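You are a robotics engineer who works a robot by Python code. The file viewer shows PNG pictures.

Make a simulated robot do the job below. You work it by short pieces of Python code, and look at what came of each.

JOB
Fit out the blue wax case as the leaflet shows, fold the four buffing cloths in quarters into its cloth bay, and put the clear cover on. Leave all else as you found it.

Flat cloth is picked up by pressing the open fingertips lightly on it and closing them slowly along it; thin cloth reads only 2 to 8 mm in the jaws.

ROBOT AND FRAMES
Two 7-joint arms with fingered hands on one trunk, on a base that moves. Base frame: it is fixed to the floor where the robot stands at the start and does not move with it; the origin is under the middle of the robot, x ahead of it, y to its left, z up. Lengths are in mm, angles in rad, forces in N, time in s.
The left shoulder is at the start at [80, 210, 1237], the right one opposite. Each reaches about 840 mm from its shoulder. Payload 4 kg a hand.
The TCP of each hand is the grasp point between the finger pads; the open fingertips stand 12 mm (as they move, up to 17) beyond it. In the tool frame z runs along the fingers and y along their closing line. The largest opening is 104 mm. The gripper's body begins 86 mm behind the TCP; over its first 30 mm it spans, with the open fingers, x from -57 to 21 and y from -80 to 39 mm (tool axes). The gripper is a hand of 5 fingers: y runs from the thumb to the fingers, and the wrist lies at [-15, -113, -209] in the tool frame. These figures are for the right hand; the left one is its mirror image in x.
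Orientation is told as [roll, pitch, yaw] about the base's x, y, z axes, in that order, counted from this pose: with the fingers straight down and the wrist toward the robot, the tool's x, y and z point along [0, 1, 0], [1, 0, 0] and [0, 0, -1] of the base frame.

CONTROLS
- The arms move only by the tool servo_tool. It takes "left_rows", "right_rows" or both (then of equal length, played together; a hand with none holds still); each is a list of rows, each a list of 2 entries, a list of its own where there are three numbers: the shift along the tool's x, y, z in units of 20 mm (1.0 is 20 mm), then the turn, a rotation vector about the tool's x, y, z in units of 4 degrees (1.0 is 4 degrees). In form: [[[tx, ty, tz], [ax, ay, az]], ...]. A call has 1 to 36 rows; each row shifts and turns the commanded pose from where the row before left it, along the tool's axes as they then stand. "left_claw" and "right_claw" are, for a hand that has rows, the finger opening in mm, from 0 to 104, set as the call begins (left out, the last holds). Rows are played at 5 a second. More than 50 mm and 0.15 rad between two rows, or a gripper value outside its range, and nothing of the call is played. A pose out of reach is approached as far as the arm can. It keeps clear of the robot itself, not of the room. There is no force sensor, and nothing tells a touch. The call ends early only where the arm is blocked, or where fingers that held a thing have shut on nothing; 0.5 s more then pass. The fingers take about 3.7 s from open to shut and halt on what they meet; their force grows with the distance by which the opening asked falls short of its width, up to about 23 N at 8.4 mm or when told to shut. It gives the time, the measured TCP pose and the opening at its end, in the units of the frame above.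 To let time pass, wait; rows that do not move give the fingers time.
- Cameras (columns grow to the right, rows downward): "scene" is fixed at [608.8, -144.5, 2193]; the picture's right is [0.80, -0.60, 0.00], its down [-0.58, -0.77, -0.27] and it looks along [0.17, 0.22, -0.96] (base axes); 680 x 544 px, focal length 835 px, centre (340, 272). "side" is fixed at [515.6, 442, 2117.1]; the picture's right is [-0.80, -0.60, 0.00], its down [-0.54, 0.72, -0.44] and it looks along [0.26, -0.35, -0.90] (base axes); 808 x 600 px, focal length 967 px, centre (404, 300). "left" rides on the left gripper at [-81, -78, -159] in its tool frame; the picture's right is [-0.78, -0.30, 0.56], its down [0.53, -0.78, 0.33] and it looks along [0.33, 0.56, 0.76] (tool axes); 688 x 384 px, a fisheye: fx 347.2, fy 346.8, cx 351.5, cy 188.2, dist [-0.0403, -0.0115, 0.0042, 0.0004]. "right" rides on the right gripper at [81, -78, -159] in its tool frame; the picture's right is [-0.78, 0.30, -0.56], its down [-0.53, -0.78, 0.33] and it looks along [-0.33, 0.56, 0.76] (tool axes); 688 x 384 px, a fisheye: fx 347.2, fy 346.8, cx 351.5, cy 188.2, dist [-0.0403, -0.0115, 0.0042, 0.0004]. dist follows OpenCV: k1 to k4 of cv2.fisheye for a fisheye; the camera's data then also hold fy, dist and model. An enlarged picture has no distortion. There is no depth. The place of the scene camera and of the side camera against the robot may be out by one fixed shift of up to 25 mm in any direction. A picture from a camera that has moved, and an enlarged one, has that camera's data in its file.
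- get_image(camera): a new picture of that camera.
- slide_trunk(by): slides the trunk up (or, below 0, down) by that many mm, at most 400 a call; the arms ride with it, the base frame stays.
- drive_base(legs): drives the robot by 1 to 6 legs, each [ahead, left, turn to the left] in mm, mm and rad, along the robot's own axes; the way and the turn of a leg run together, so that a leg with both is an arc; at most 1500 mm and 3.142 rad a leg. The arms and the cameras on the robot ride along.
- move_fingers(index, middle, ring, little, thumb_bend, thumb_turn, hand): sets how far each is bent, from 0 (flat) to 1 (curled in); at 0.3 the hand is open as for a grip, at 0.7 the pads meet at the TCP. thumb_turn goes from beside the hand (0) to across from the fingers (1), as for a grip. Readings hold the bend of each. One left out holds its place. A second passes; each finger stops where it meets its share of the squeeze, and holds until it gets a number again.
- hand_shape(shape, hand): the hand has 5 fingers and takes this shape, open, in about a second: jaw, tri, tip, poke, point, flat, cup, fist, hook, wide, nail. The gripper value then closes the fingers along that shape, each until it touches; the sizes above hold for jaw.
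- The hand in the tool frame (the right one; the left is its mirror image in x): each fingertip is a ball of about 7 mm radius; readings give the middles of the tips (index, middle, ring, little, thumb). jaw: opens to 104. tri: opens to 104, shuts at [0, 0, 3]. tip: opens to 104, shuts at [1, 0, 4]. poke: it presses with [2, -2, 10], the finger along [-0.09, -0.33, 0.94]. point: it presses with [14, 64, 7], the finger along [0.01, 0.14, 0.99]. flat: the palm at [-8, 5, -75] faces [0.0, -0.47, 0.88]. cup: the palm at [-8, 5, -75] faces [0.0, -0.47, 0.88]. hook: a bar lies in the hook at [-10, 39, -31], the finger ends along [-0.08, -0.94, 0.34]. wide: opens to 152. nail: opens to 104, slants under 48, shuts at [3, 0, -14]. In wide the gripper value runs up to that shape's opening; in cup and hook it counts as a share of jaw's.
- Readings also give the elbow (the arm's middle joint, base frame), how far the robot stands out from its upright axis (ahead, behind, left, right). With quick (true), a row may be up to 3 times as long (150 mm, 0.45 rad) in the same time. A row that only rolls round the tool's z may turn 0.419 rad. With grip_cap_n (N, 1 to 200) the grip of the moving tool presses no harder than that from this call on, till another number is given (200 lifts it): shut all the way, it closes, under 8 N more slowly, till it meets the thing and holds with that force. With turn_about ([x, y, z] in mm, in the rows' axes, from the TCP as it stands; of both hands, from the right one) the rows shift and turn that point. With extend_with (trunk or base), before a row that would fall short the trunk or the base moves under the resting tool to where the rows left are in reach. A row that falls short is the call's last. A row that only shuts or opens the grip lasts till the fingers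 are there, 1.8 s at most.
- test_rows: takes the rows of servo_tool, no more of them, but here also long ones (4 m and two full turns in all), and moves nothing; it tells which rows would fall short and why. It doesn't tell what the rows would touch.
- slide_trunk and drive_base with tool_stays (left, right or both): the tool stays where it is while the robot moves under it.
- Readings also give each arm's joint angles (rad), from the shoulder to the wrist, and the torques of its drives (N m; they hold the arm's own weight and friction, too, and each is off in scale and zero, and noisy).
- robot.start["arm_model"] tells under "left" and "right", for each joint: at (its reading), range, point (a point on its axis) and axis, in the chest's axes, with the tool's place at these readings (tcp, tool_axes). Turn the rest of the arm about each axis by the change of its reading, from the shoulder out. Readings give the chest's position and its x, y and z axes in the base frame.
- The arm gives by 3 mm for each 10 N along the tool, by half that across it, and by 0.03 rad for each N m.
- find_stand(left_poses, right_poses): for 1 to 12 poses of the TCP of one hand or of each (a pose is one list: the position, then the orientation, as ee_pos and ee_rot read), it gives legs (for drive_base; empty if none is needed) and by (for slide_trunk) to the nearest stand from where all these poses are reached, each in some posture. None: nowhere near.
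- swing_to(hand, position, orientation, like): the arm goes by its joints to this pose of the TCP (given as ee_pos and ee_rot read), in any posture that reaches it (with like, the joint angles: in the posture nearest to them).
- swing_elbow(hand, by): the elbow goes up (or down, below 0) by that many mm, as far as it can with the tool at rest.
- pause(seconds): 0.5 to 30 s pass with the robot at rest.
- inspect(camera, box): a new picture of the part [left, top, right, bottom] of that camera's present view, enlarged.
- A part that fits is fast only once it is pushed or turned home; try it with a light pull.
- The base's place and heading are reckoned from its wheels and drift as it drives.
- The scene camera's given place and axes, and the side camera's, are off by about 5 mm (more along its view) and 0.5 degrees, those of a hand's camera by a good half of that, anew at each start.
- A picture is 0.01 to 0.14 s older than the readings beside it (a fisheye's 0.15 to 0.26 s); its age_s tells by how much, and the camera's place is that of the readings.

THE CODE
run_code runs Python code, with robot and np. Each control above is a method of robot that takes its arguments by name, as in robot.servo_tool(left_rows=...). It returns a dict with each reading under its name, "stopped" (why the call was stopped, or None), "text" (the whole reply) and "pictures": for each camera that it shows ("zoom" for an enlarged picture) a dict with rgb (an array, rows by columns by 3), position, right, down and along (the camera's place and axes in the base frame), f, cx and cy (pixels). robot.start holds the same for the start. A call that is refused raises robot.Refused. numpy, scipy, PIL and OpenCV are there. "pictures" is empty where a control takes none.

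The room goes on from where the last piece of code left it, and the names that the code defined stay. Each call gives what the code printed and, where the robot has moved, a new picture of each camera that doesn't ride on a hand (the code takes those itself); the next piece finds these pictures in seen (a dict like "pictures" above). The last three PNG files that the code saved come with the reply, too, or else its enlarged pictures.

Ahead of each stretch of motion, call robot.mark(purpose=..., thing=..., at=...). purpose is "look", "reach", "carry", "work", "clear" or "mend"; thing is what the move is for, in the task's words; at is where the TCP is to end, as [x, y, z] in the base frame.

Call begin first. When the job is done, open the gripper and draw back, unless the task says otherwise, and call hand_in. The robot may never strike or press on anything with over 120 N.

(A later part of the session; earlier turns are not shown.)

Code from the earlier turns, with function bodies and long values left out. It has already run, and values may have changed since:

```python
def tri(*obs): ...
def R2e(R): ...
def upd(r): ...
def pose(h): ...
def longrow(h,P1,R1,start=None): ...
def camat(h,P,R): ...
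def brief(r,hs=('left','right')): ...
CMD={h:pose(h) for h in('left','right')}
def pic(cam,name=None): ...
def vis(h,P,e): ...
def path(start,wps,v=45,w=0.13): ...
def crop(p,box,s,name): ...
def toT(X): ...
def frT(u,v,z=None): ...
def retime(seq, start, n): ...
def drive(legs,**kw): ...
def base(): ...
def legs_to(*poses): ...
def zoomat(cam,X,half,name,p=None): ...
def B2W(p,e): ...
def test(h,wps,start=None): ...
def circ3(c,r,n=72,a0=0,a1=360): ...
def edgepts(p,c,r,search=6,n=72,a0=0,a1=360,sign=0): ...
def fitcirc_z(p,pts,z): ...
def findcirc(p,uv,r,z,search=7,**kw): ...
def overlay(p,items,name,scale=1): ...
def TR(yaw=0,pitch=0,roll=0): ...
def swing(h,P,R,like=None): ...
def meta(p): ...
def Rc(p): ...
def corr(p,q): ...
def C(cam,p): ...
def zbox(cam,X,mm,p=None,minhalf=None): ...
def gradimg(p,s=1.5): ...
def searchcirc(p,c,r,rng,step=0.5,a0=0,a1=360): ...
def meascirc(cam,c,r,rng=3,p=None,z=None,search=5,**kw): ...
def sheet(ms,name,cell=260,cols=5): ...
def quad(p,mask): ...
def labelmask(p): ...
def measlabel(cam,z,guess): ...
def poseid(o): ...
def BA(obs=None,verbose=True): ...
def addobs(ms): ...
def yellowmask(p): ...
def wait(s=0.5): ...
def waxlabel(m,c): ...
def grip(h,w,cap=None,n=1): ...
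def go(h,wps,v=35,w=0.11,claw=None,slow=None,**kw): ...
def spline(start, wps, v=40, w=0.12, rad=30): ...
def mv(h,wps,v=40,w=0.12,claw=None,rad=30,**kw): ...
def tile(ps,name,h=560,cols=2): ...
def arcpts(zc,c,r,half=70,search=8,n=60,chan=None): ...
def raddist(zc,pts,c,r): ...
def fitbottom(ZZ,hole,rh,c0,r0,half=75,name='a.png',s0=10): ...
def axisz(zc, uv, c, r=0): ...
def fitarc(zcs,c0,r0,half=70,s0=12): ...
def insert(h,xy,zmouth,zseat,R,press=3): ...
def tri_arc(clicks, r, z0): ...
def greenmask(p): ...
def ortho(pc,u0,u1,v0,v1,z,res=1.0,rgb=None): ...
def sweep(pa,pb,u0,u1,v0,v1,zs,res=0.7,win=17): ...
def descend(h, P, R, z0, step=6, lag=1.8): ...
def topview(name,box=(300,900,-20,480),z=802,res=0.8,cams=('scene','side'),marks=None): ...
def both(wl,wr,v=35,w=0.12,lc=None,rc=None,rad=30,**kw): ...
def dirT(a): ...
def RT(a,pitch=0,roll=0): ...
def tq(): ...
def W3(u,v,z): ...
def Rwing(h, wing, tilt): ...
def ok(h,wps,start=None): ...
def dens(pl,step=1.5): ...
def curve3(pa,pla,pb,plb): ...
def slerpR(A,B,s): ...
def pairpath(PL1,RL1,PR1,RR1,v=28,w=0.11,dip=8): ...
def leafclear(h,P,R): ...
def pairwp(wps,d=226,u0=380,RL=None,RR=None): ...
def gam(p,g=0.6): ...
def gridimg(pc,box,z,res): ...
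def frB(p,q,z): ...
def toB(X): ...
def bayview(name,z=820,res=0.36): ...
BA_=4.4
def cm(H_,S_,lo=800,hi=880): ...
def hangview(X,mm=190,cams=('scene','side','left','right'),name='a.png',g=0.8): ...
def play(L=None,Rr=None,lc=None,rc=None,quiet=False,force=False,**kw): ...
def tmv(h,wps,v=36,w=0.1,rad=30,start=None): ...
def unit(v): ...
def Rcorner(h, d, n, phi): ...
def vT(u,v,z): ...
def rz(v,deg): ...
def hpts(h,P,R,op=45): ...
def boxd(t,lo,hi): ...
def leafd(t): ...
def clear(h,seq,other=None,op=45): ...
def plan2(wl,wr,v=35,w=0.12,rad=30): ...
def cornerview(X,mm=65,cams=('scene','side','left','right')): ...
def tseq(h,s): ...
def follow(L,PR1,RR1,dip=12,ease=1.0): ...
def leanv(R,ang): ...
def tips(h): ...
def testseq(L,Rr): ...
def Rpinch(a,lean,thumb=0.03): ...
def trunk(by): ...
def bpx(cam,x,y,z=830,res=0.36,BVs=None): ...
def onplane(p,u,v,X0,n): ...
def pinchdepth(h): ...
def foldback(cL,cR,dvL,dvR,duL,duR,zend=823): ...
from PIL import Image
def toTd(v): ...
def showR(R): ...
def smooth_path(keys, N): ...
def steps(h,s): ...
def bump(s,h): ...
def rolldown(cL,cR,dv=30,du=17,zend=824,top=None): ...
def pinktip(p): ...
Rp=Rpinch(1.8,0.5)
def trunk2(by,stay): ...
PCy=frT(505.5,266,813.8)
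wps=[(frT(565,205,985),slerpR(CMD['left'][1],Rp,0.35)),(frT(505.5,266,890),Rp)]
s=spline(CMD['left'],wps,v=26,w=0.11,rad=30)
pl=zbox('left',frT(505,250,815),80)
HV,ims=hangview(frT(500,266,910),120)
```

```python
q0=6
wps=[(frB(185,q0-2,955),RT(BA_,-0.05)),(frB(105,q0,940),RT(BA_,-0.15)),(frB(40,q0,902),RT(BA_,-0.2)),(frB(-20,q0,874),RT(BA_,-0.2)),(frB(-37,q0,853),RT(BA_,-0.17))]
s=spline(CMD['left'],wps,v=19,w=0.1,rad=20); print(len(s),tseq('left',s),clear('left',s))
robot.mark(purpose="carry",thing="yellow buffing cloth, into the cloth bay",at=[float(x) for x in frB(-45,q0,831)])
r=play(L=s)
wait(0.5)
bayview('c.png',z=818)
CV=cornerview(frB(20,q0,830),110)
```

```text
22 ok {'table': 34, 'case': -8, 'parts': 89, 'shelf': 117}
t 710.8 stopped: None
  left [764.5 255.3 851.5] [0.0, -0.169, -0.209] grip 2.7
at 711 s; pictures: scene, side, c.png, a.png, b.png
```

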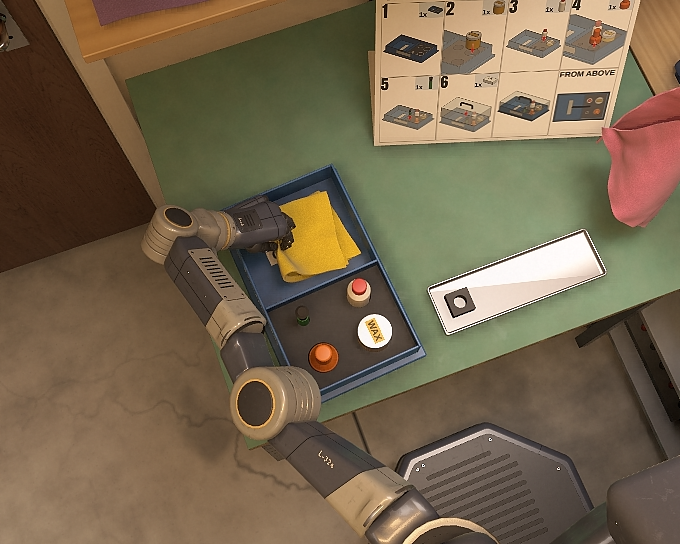

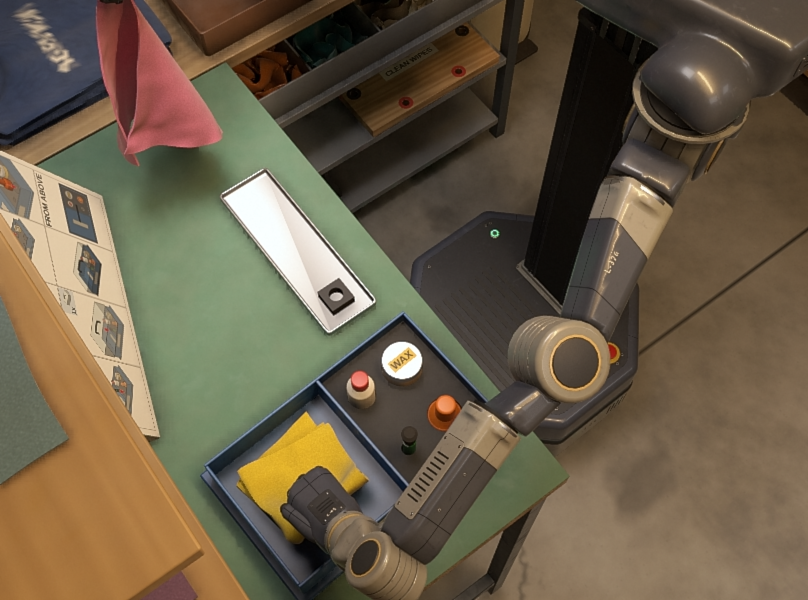

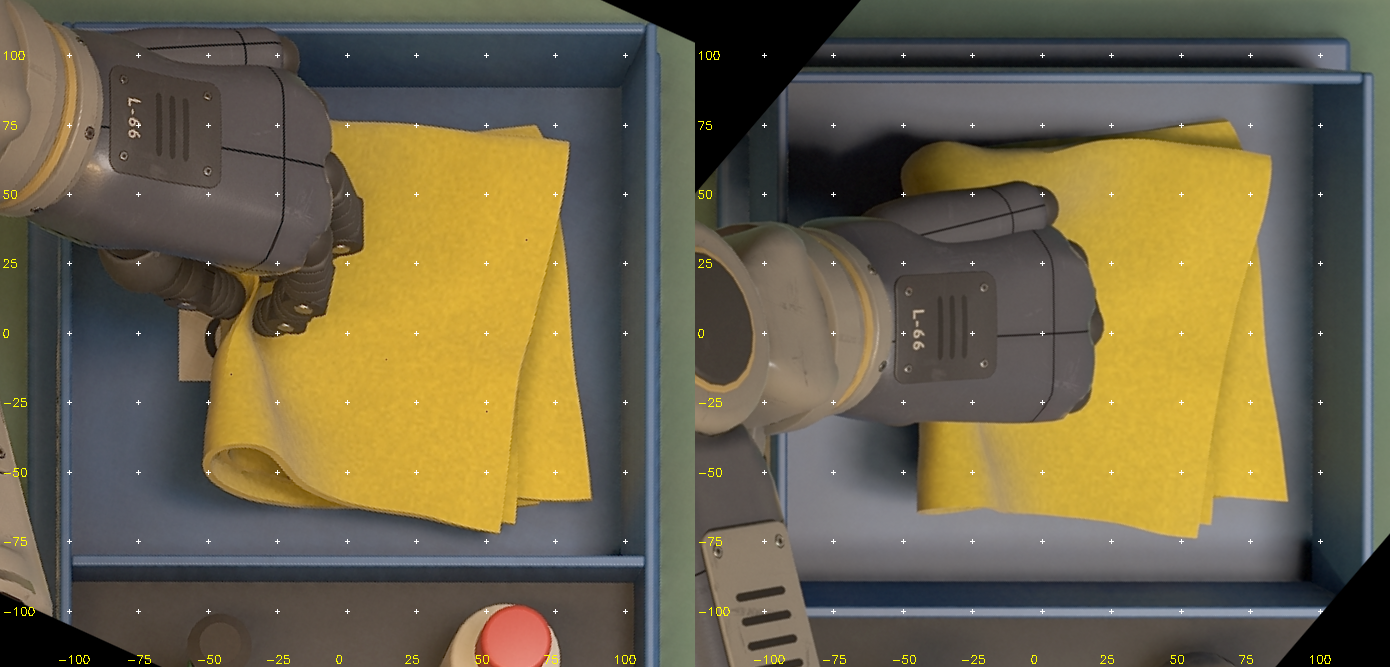

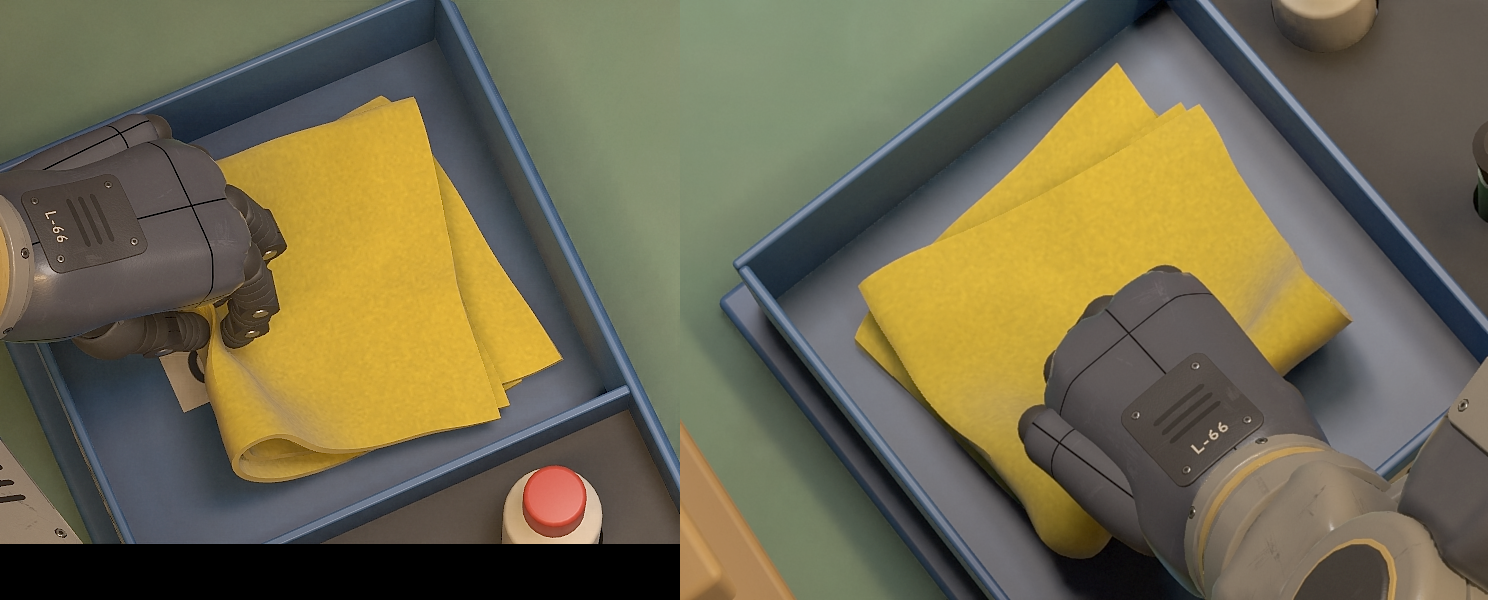

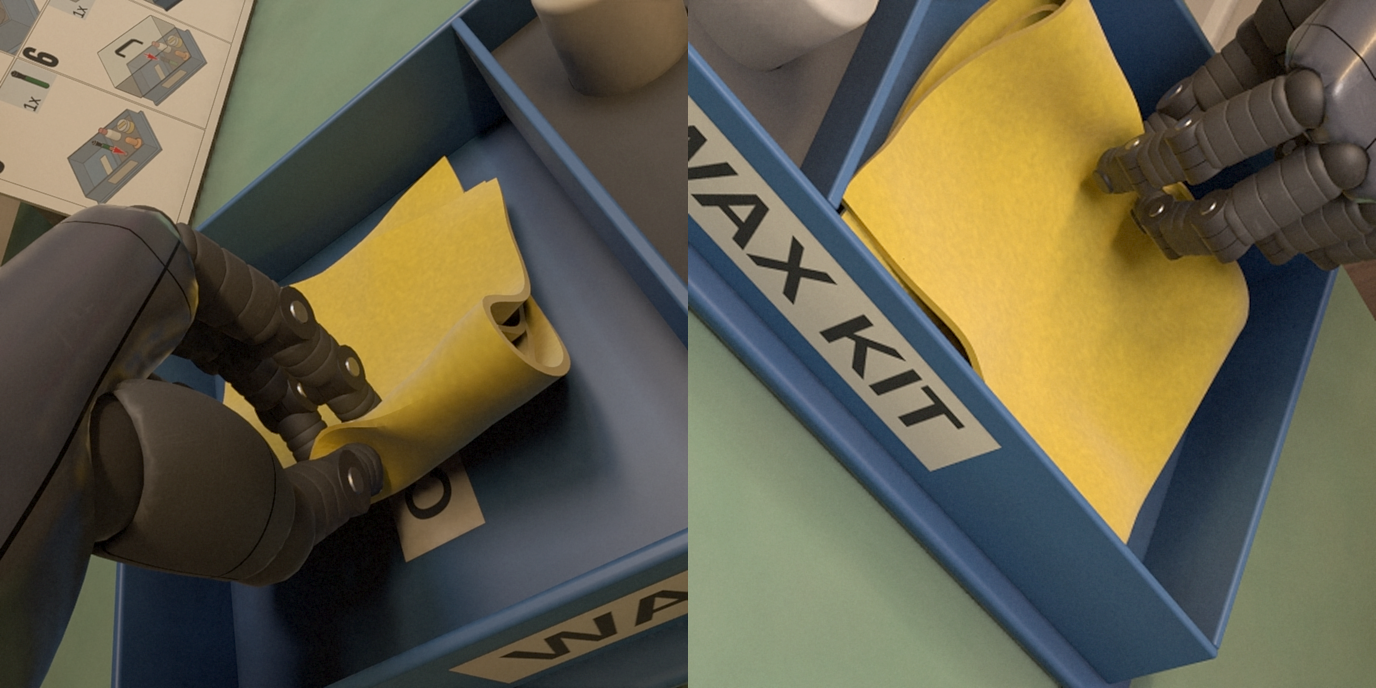

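```python
Rl=RT(BA_+4,-0.14)
r=mv('left',[(frB(-46,q0,846),RT(BA_+3,-0.16)),(frB(-50,q0,837),Rl)],v=8,rad=5)
robot.mark(purpose="clear",thing="yellow buffing cloth",at=[float(x) for x in frB(-50,q0,900)])
r=grip('left',20,n=1)
wait(0.5)
tips('left')
pl=zbox('left',frB(-45,q0,830),60); Image.fromarray(pl['rgb']).save('a.png')
bayview('c.png',z=820)
```

```text
t 712.5 stopped: None
  left [752.4 257.3 835.5] [-0.002, -0.147, -0.136] grip 2.7
t 713.8 None grip 22.0 [[-9.2, 17.2, 3.9], [9.2, 16.6, 4.0], [25.0, -6.7, -56.2], [37.1, -7.4, -62.8], [-0.2, -18.5, 3.0]]
left [143.19 292.77 835.3 ] cmd z 837.0 grip 22.0 [[162.0, 286.4, 834.0], [158.6, 304.5, 833.8], [125.6, 289.8, 829.6]]
at 714 s; pictures: scene, side, a.png, c.png
```

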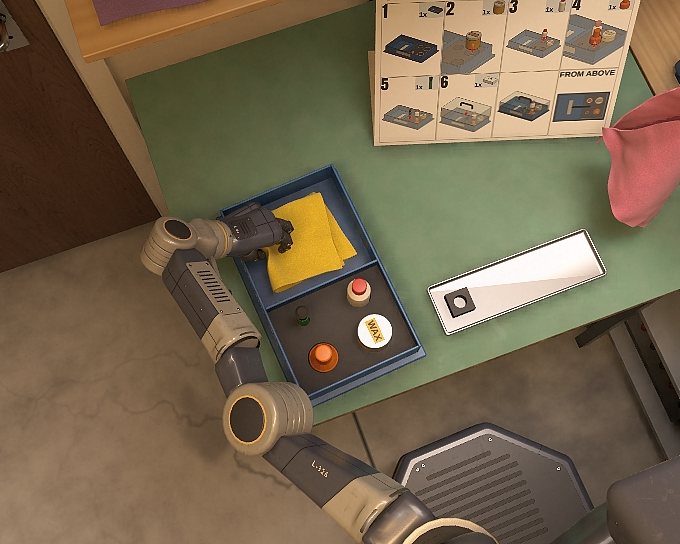

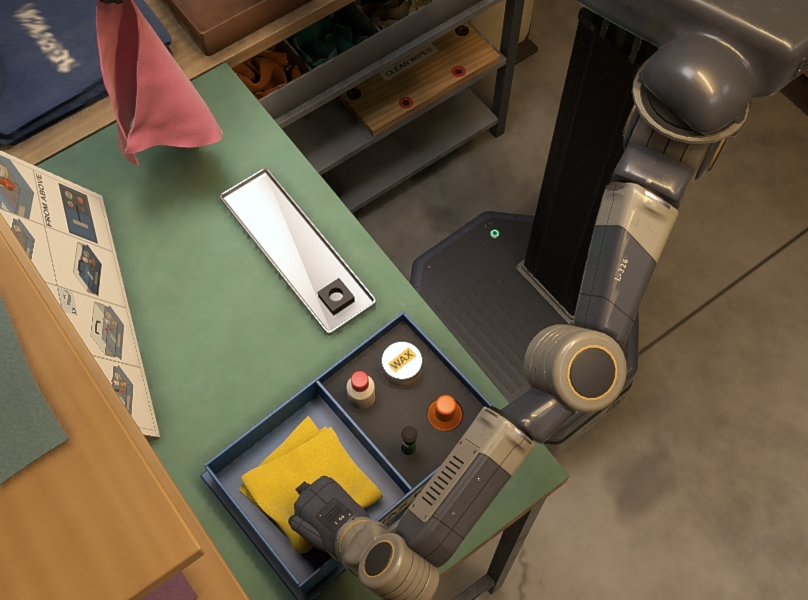

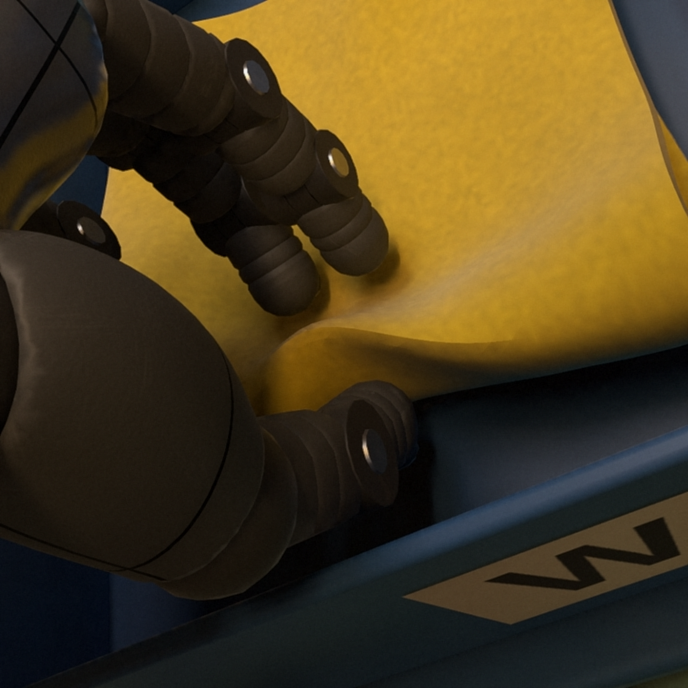

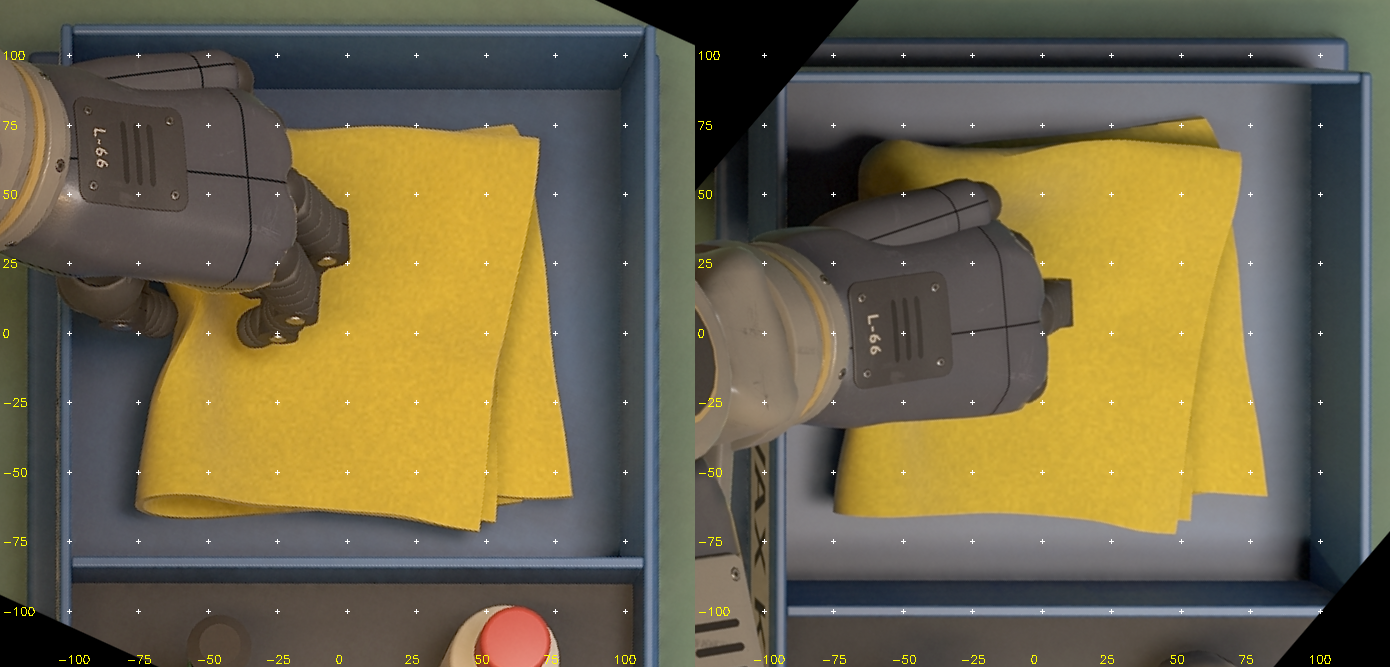

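```python
Rs=Rpinch(BA_,0)
r=mv('left',[(frB(-50,q0,868),Rl)],v=14)
robot.mark(purpose="work",thing="yellow buffing cloth, smooth the top half",at=[float(x) for x in frB(42,-40,826)])
r=mv('left',[(frB(0,-30,862),Rs),(frB(20,-44,845),Rs),(frB(22,-45,827),Rs)],v=14,claw=14,rad=10)
tips('left')
r=mv('left',[(frB(40,-43,827),Rs)],v=6)
tips('left')
bayview('c.png',z=820)
```

```text
t 715.5 stopped: None
  left [751.8 257.2 867.1] [0.0, -0.147, -0.136] grip 22.0
t 717.7 stopped: None
  left [812.1 191.7 828.5] [-0.004, -0.035, -0.204] grip 14.2
left [219.   246.69 828.5 ] cmd z 827.0 grip 14.2 [[233.9, 239.9, 825.2], [231.8, 257.1, 824.8], [204.1, 245.2, 825.0]]
t 719.0 stopped: None
  left [828.4 190.3 828. ] [-0.005, -0.031, -0.204] grip 14.6
left [235.02 250.   828.  ] cmd z 827.0 grip 14.6 [[250.6, 242.1, 824.9], [248.2, 259.0, 824.7], [221.6, 249.0, 824.8]]
at 719 s; pictures: scene, side, c.png
```

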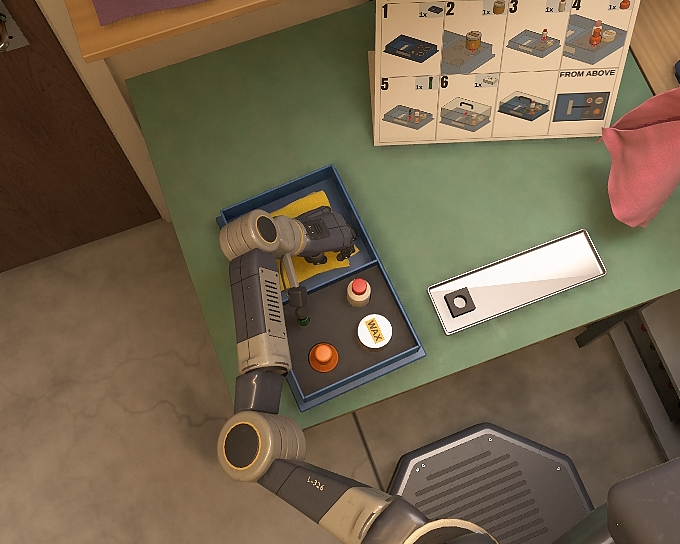

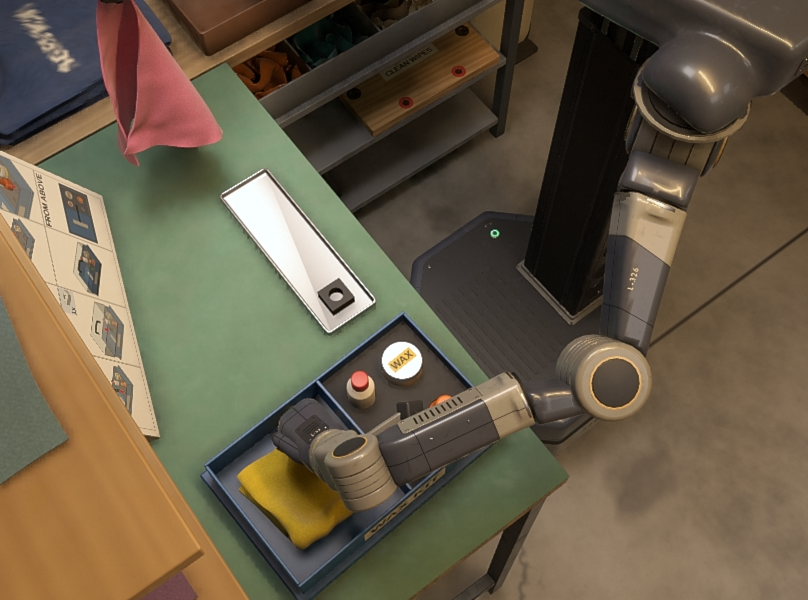

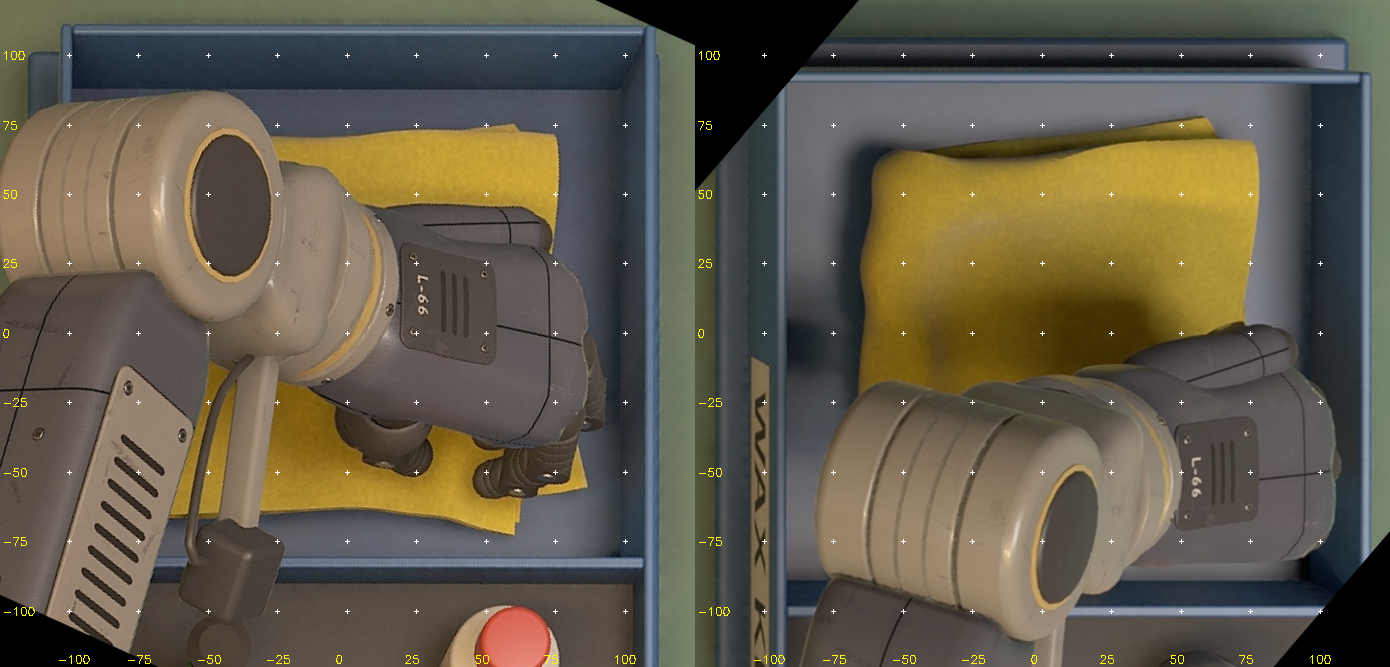

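```python
CV=cornerview(frT(680,225,1000),90)
```

```text
at 719 s; pictures: a.png, b.png
```

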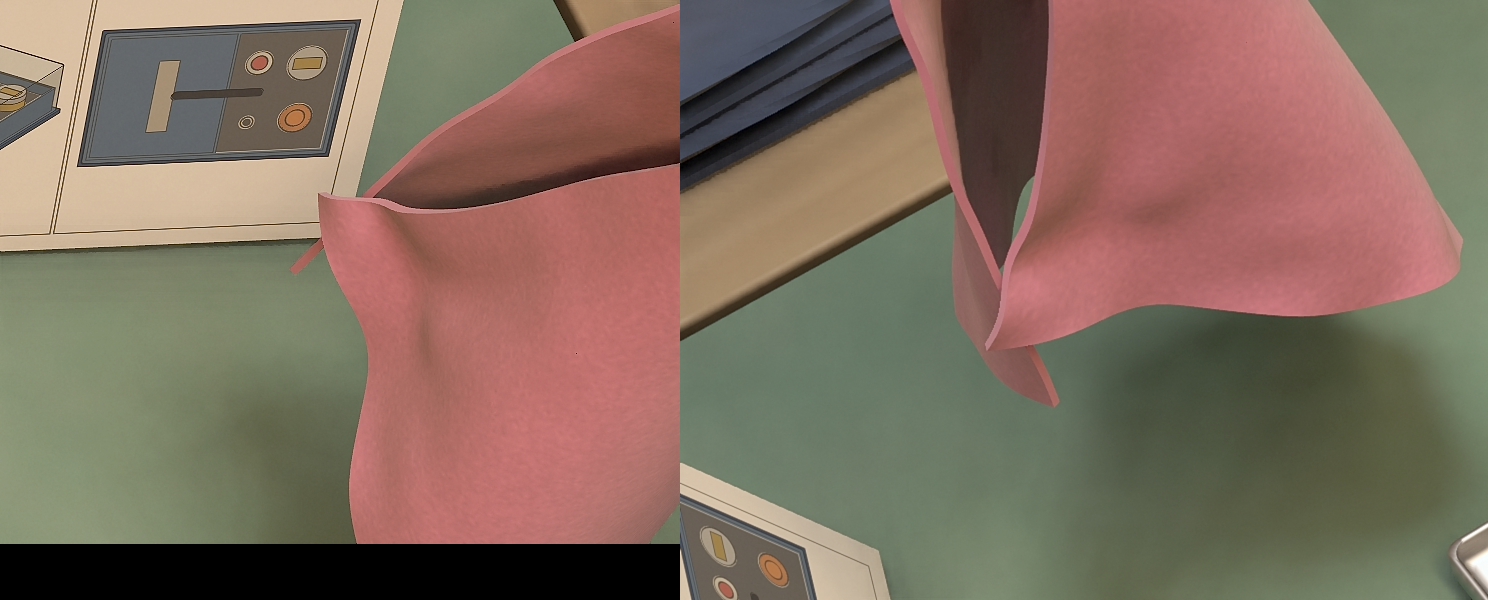

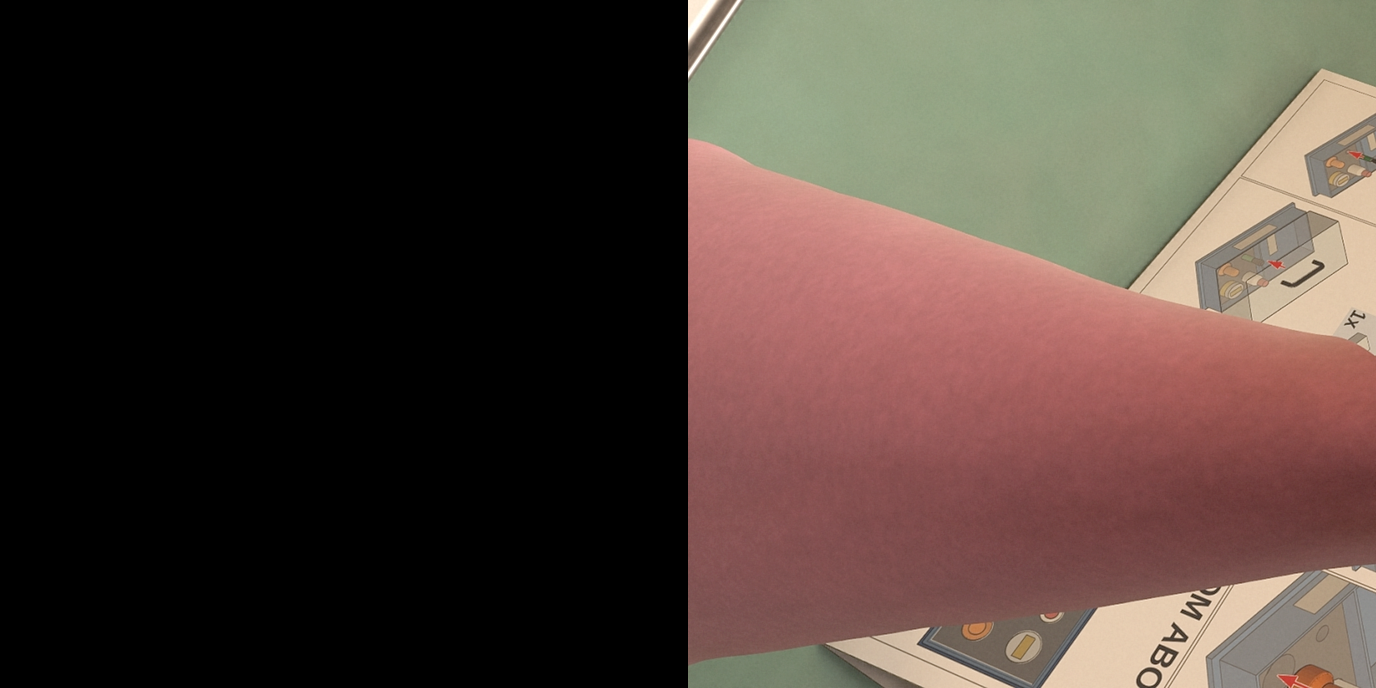

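```python
X,e=tri((CV['scene'],319,194),(CV['side'],987-680,349)); print('near wing',toT(X),e)
X2,e=tri((CV['scene'],293,271),(CV['side'],1057-680,404)); print('far wing',toT(X2),e)
sd=lambda pts:[(x-680,y) for x,y in pts]
for nm,a_,b_ in (('nearU',[(319,194),(345,198),(380,201),(400,208),(440,211),(490,203),(560,186)],sd([(987,349),(999,320),(1005,280),(1015,250),(1030,215),(1040,160),(1047,90),(1051,0)])),
                 ('nearL',[(319,194),(322,235),(335,275),(358,315),(368,355),(360,420),(350,480)],sd([(987,349),(1030,345),(1080,331),(1120,312),(1160,304),(1230,310),(1310,316),(1380,306)])),
                 ('farU',[(293,271),(320,241),(365,195),(420,135),(470,105)],sd([(1057,404),(1035,350),(1000,280),(965,205),(945,160),(925,85)]))):
    print(nm,[ (np.round(p_,0).tolist(),round(er,1)) for p_,er in curve3(CV['scene'],a_,CV['side'],b_)])
```

```text
near wing [688.05 254.67 992.73] [0.23 0.23]
far wing [684.46 243.52 959.84] [0.15 0.15]
nearU [([688.0, 255.0, 993.0], np.float64(0.5)), ([689.0, 246.0, 1005.0], np.float64(0.1)), ([691.0, 237.0, 1020.0], np.float64(0.0)), ([692.0, 230.0, 1027.0], np.float64(0.0)), ([695.0, 220.0, 1044.0], np.float64(0.0)), ([696.0, 209.0, 1070.0], np.float64(0.1)), ([704.0, 199.0, 1093.0], np.float64(3.1))]
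nearL [([688.0, 254.0, 993.0], np.float64(0.1)), ([684.0, 242.0, 989.0], np.float64(0.0)), ([685.0, 230.0, 984.0], np.float64(0.1)), ([690.0, 218.0, 976.0], np.float64(0.0)), ([689.0, 205.0, 972.0], np.float64(0.0)), ([680.0, 188.0, 965.0], np.float64(0.0)), ([671.0, 172.0, 959.0], np.float64(0.1))]
farU [([684.0, 243.0, 960.0], np.float64(0.0)), ([686.0, 243.0, 983.0], np.float64(0.2)), ([692.0, 243.0, 1012.0], np.float64(0.0)), ([696.0, 243.0, 1050.0], np.float64(0.0)), ([704.0, 240.0, 1070.0], np.float64(0.1))]
at 719 s; pictures: none, as the robot has not moved
```

```python
for w_ in (140,150):
    L,Rr=plan2([(frB(40,-43,930),Rs),(frT(330,235,1000),slerpR(Rs,Rwing('left',160,58),0.45)),(frT(440,230,1035),Rwing('left',160,58))],[(frT(622,195,1216),Rwing('right',w_,-28))],v=24,w=0.1,rad=25)
```

```text
right hand would fall short: row 18, 19 (row 18: the arm would meet the robot's body; short by 6.0 mm and 0.052 rad; the last pose is in reach with the trunk moved by 50.0 mm; with extend_with the robot looks for a place from which the rows are in reach)
left fingertips at the last pose, as now bent (base frame): [[1032.0, 119.0, 1040.0], [1025.0, 125.0, 1026.0], [965.0, 143.0, 1042.0], [954.0, 14
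20 rows False L {'table': 24, 'case': -8, 'parts': 38} R {}
right hand would fall short: row 15, 16, 17, 18, 19 (row 15: the arm would meet the robot's body; short by 5.0 mm and 0.052 rad; the last pose is in reach with the trunk moved by 100.0 mm; with extend_with the robot looks for a place from which the rows are in reach)
left fingertips at the last pose, as now bent (base frame): [[1032.0, 119.0, 1040.0], [1025.0, 125.0, 1026.0], [965.0, 143.0, 1042.0
20 rows False L {'table': 24, 'case': -8, 'parts': 38} R {}
at 719 s; pictures: scene, side
```

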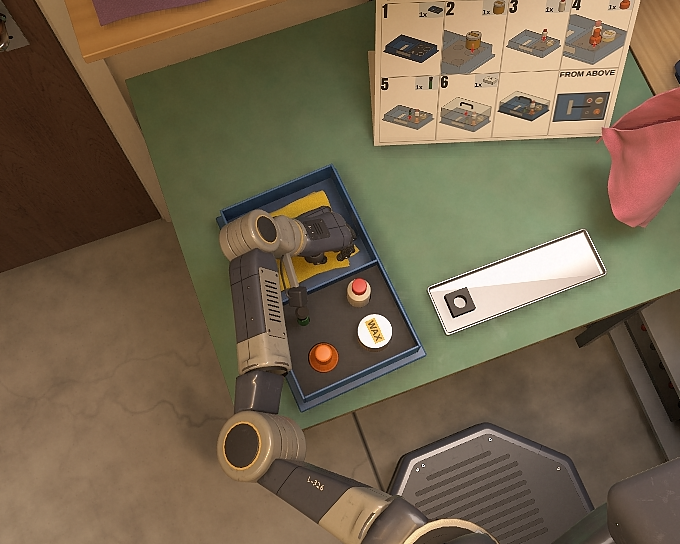

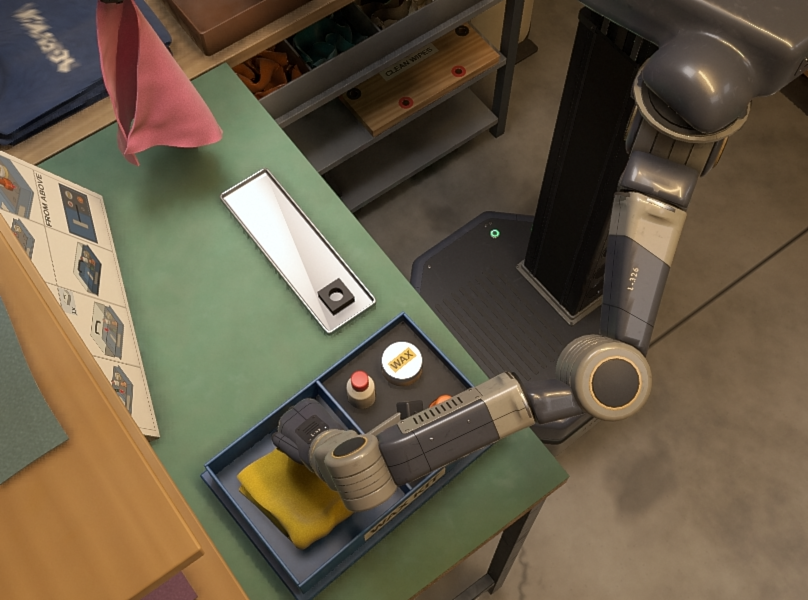

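```python
robot.mark(purpose="clear",thing="yellow buffing cloth",at=[float(x) for x in frB(40,-43,872)])
trunk2(45,'right')
L,Rr=plan2([(frB(40,-43,930),Rs),(frT(330,235,1000),slerpR(Rs,Rwing('left',160,58),0.45)),(frT(440,230,1035),Rwing('left',160,58))],[(frT(622,195,1216),Rwing('right',140,-28))],v=24,w=0.1,rad=25)
if testseq(L,Rr):
    robot.mark(purpose="reach",thing="pink buffing cloth, side corner",at=[float(x) for x in L[-1][0]])
    r=play(L,Rr,lc=32)
    wait(2.0)
    bayview('c.png',z=820)
    CV=cornerview(frT(545,200,1000),80)
```

```text
trunk None [825.1, -408.7, 1236.0] [(array([237.3, 250.1, 871. ]), array([238.2, 252.2, 872. ])), (array([ 736.2,  180.9, 1214.6]), array([ 738.,  180., 1216.]))]
19 rows True L {'table': 69, 'case': 10, 'parts': 43} R {}
t 725.4 stopped: None
  left [1017.2  112.9 1034.4] [-1.014, 0.0, 0.934] grip 30.8
  right [1181.9   29.1 1215.6] [-0.489, -0.007, -2.559] grip 0.0
at 727 s; pictures: scene, side, c.png, a.png, b.png
```

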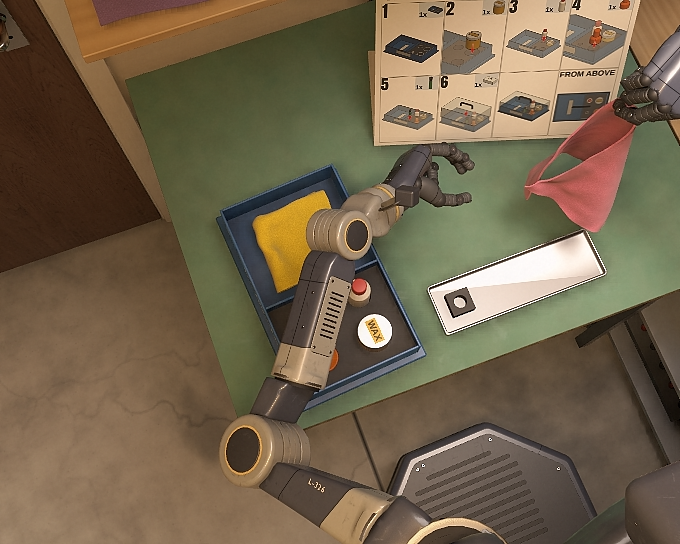

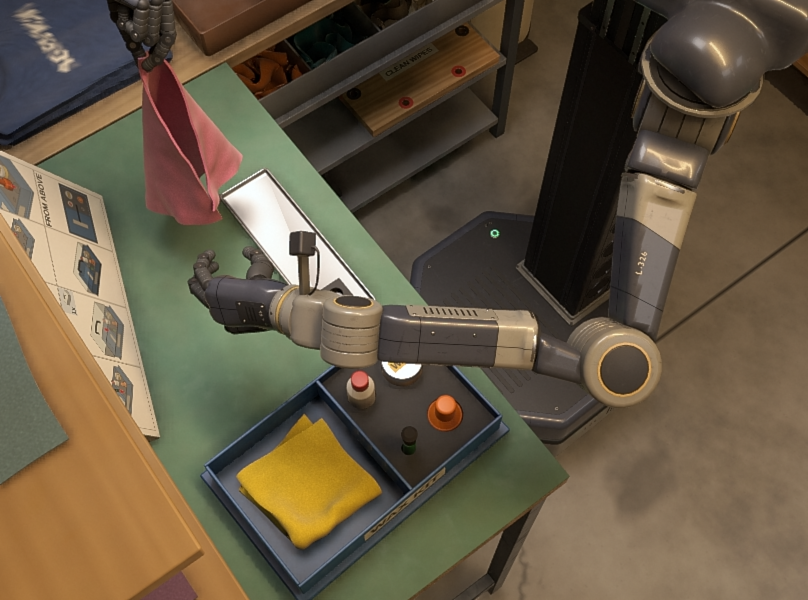

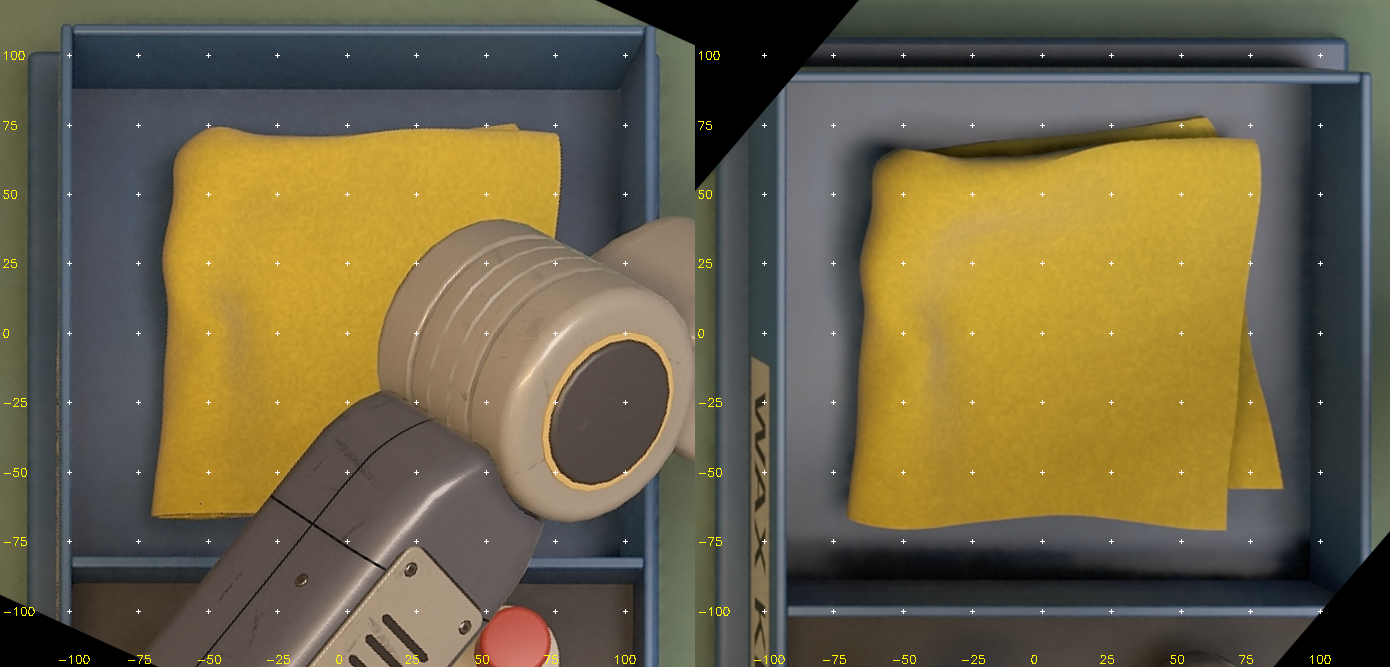

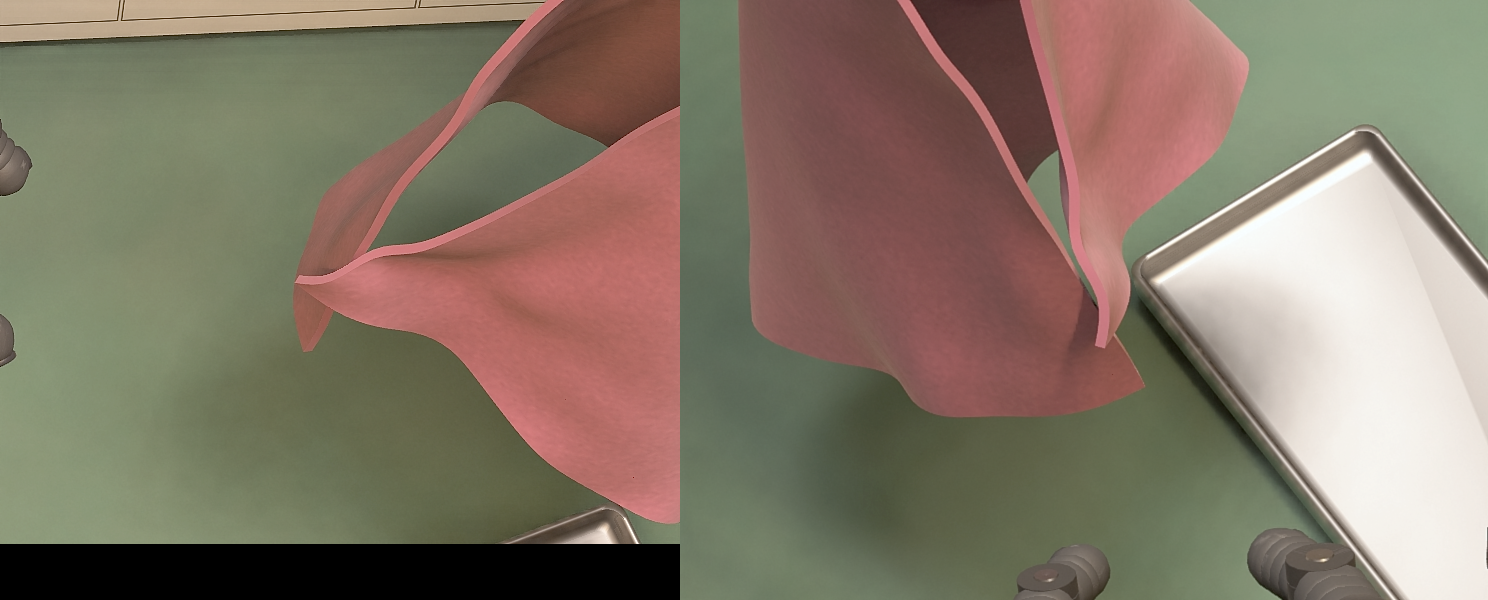

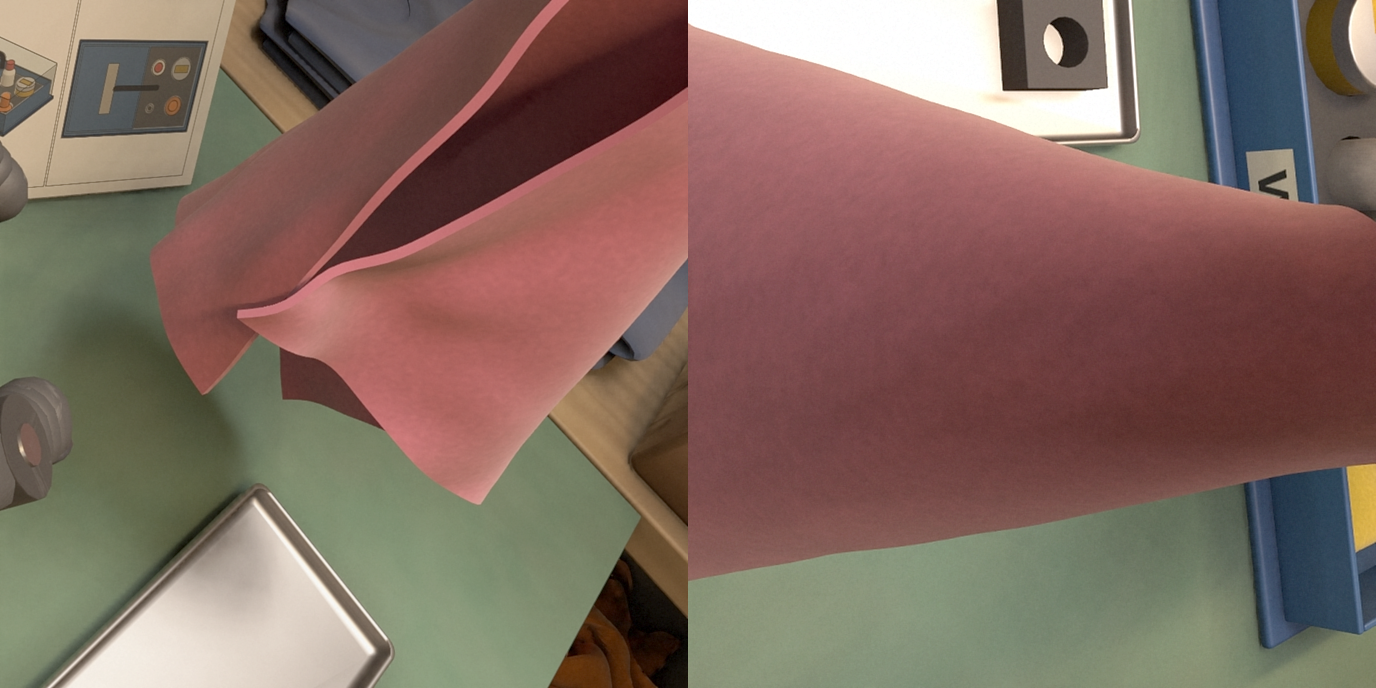

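```python
X,e=tri((CV['scene'],296,281),(CV['side'],1101-680,348),(CV['left'],238,314)); print('near wing',toT(X),e)
X2,e=tri((CV['scene'],307,351),(CV['side'],1145-680,385),(CV['left'],205,393)); print('far wing',toT(X2),e)
E={}
for nm,a_,b_ in (('nearU',[(238,314),(265,310),(290,300),(315,280),(345,267),(400,254),(470,218)],sd([(1101,348),(1104,315),(1098,280),(1080,250),(1073,200),(1062,140),(1045,70),(1025,0)])),
                 ('nearL',[(238,316),(265,337),(295,353),(325,361),(350,385),(385,430)],sd([(1105,346),(1125,312),(1130,280),(1123,245),(1132,220),(1170,190),(1215,152)])),
                 ('farU',[(208,391),(230,365),(252,336),(305,281),(350,230),(400,175)],sd([(1145,385),(1118,338),(1095,303),(1065,250),(1030,190),(995,130),(965,85)]))):
    E[nm]=curve3(CV['left'],a_,CV['side'],b_)
    print(nm,[ (np.round(p_,0).tolist(),float(round(er,1))) for p_,er in E[nm]])
```

```text
near wing [534.2  203.81 994.33] [0.14 0.73 0.61]
far wing [542.43 193.54 954.8 ] [0.53 0.67 0.68]
nearU [([535.0, 204.0, 994.0], 1.3), ([537.0, 200.0, 1000.0], 0.1), ([538.0, 198.0, 1008.0], 0.0), ([536.0, 198.0, 1021.0], 0.1), ([548.0, 196.0, 1021.0], 0.0), ([560.0, 190.0, 1029.0], 0.1), ([566.0, 187.0, 1048.0], 0.1)]
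nearL [([534.0, 203.0, 994.0], 2.1), ([542.0, 195.0, 989.0], 0.1), ([551.0, 187.0, 985.0], 0.1), ([568.0, 180.0, 978.0], 0.0), ([582.0, 169.0, 967.0], 0.2), ([590.0, 151.0, 959.0], 0.2)]
farU [([541.0, 193.0, 957.0], 0.4), ([539.0, 195.0, 973.0], 0.1), ([537.0, 197.0, 990.0], 0.1), ([544.0, 200.0, 1012.0], 0.0), ([544.0, 202.0, 1034.0], 0.0), ([546.0, 204.0, 1054.0], 0.1)]
at 727 s; pictures: none, as the robot has not moved
```

```python
Xw=frT(534.3,203.6,994.3)
up=unit(W3(0.42,-0.27,0.87)); lo=unit(W3(0.73,-0.58,-0.36))
d=unit(up+lo); n=-unit(np.cross(lo,up)); print(toTd(d).round(2),toTd(n).round(2))
R=Rcorner('left',d,n,45)
G=Xw+17*lo+15*up-3*R[:,2]-9*n
pre=G-40*unit(R[:,2]+0.5*d)
s=spline(CMD['left'],[(pre,R),(G,R)],v=16,w=0.09,rad=12)
print(showR(R),toT(pre).round(0),tseq('left',s),clear('left',s,[CMD['right']]*len(s)))
robot.mark(purpose="reach",thing="pink buffing cloth, side corner",at=[float(x) for x in G])
r=play(L=s,lc=28)
wait(0.8)
CV=cornerview(Xw+15*d,50)
```

```text
[ 0.76 -0.56  0.33] [ 0.61  0.79 -0.05]
[[-0.37, 0.23, -0.9], [0.61, 0.79, -0.05], [0.7, -0.56, -0.43]] [ 514.  208. 1010.] ok {}
t 729.7 stopped: None
  left [1105.7   39.5 1002.2] [-1.127, 0.047, 0.635] grip 26.8
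at 731 s; pictures: scene, side, a.png, b.png
```

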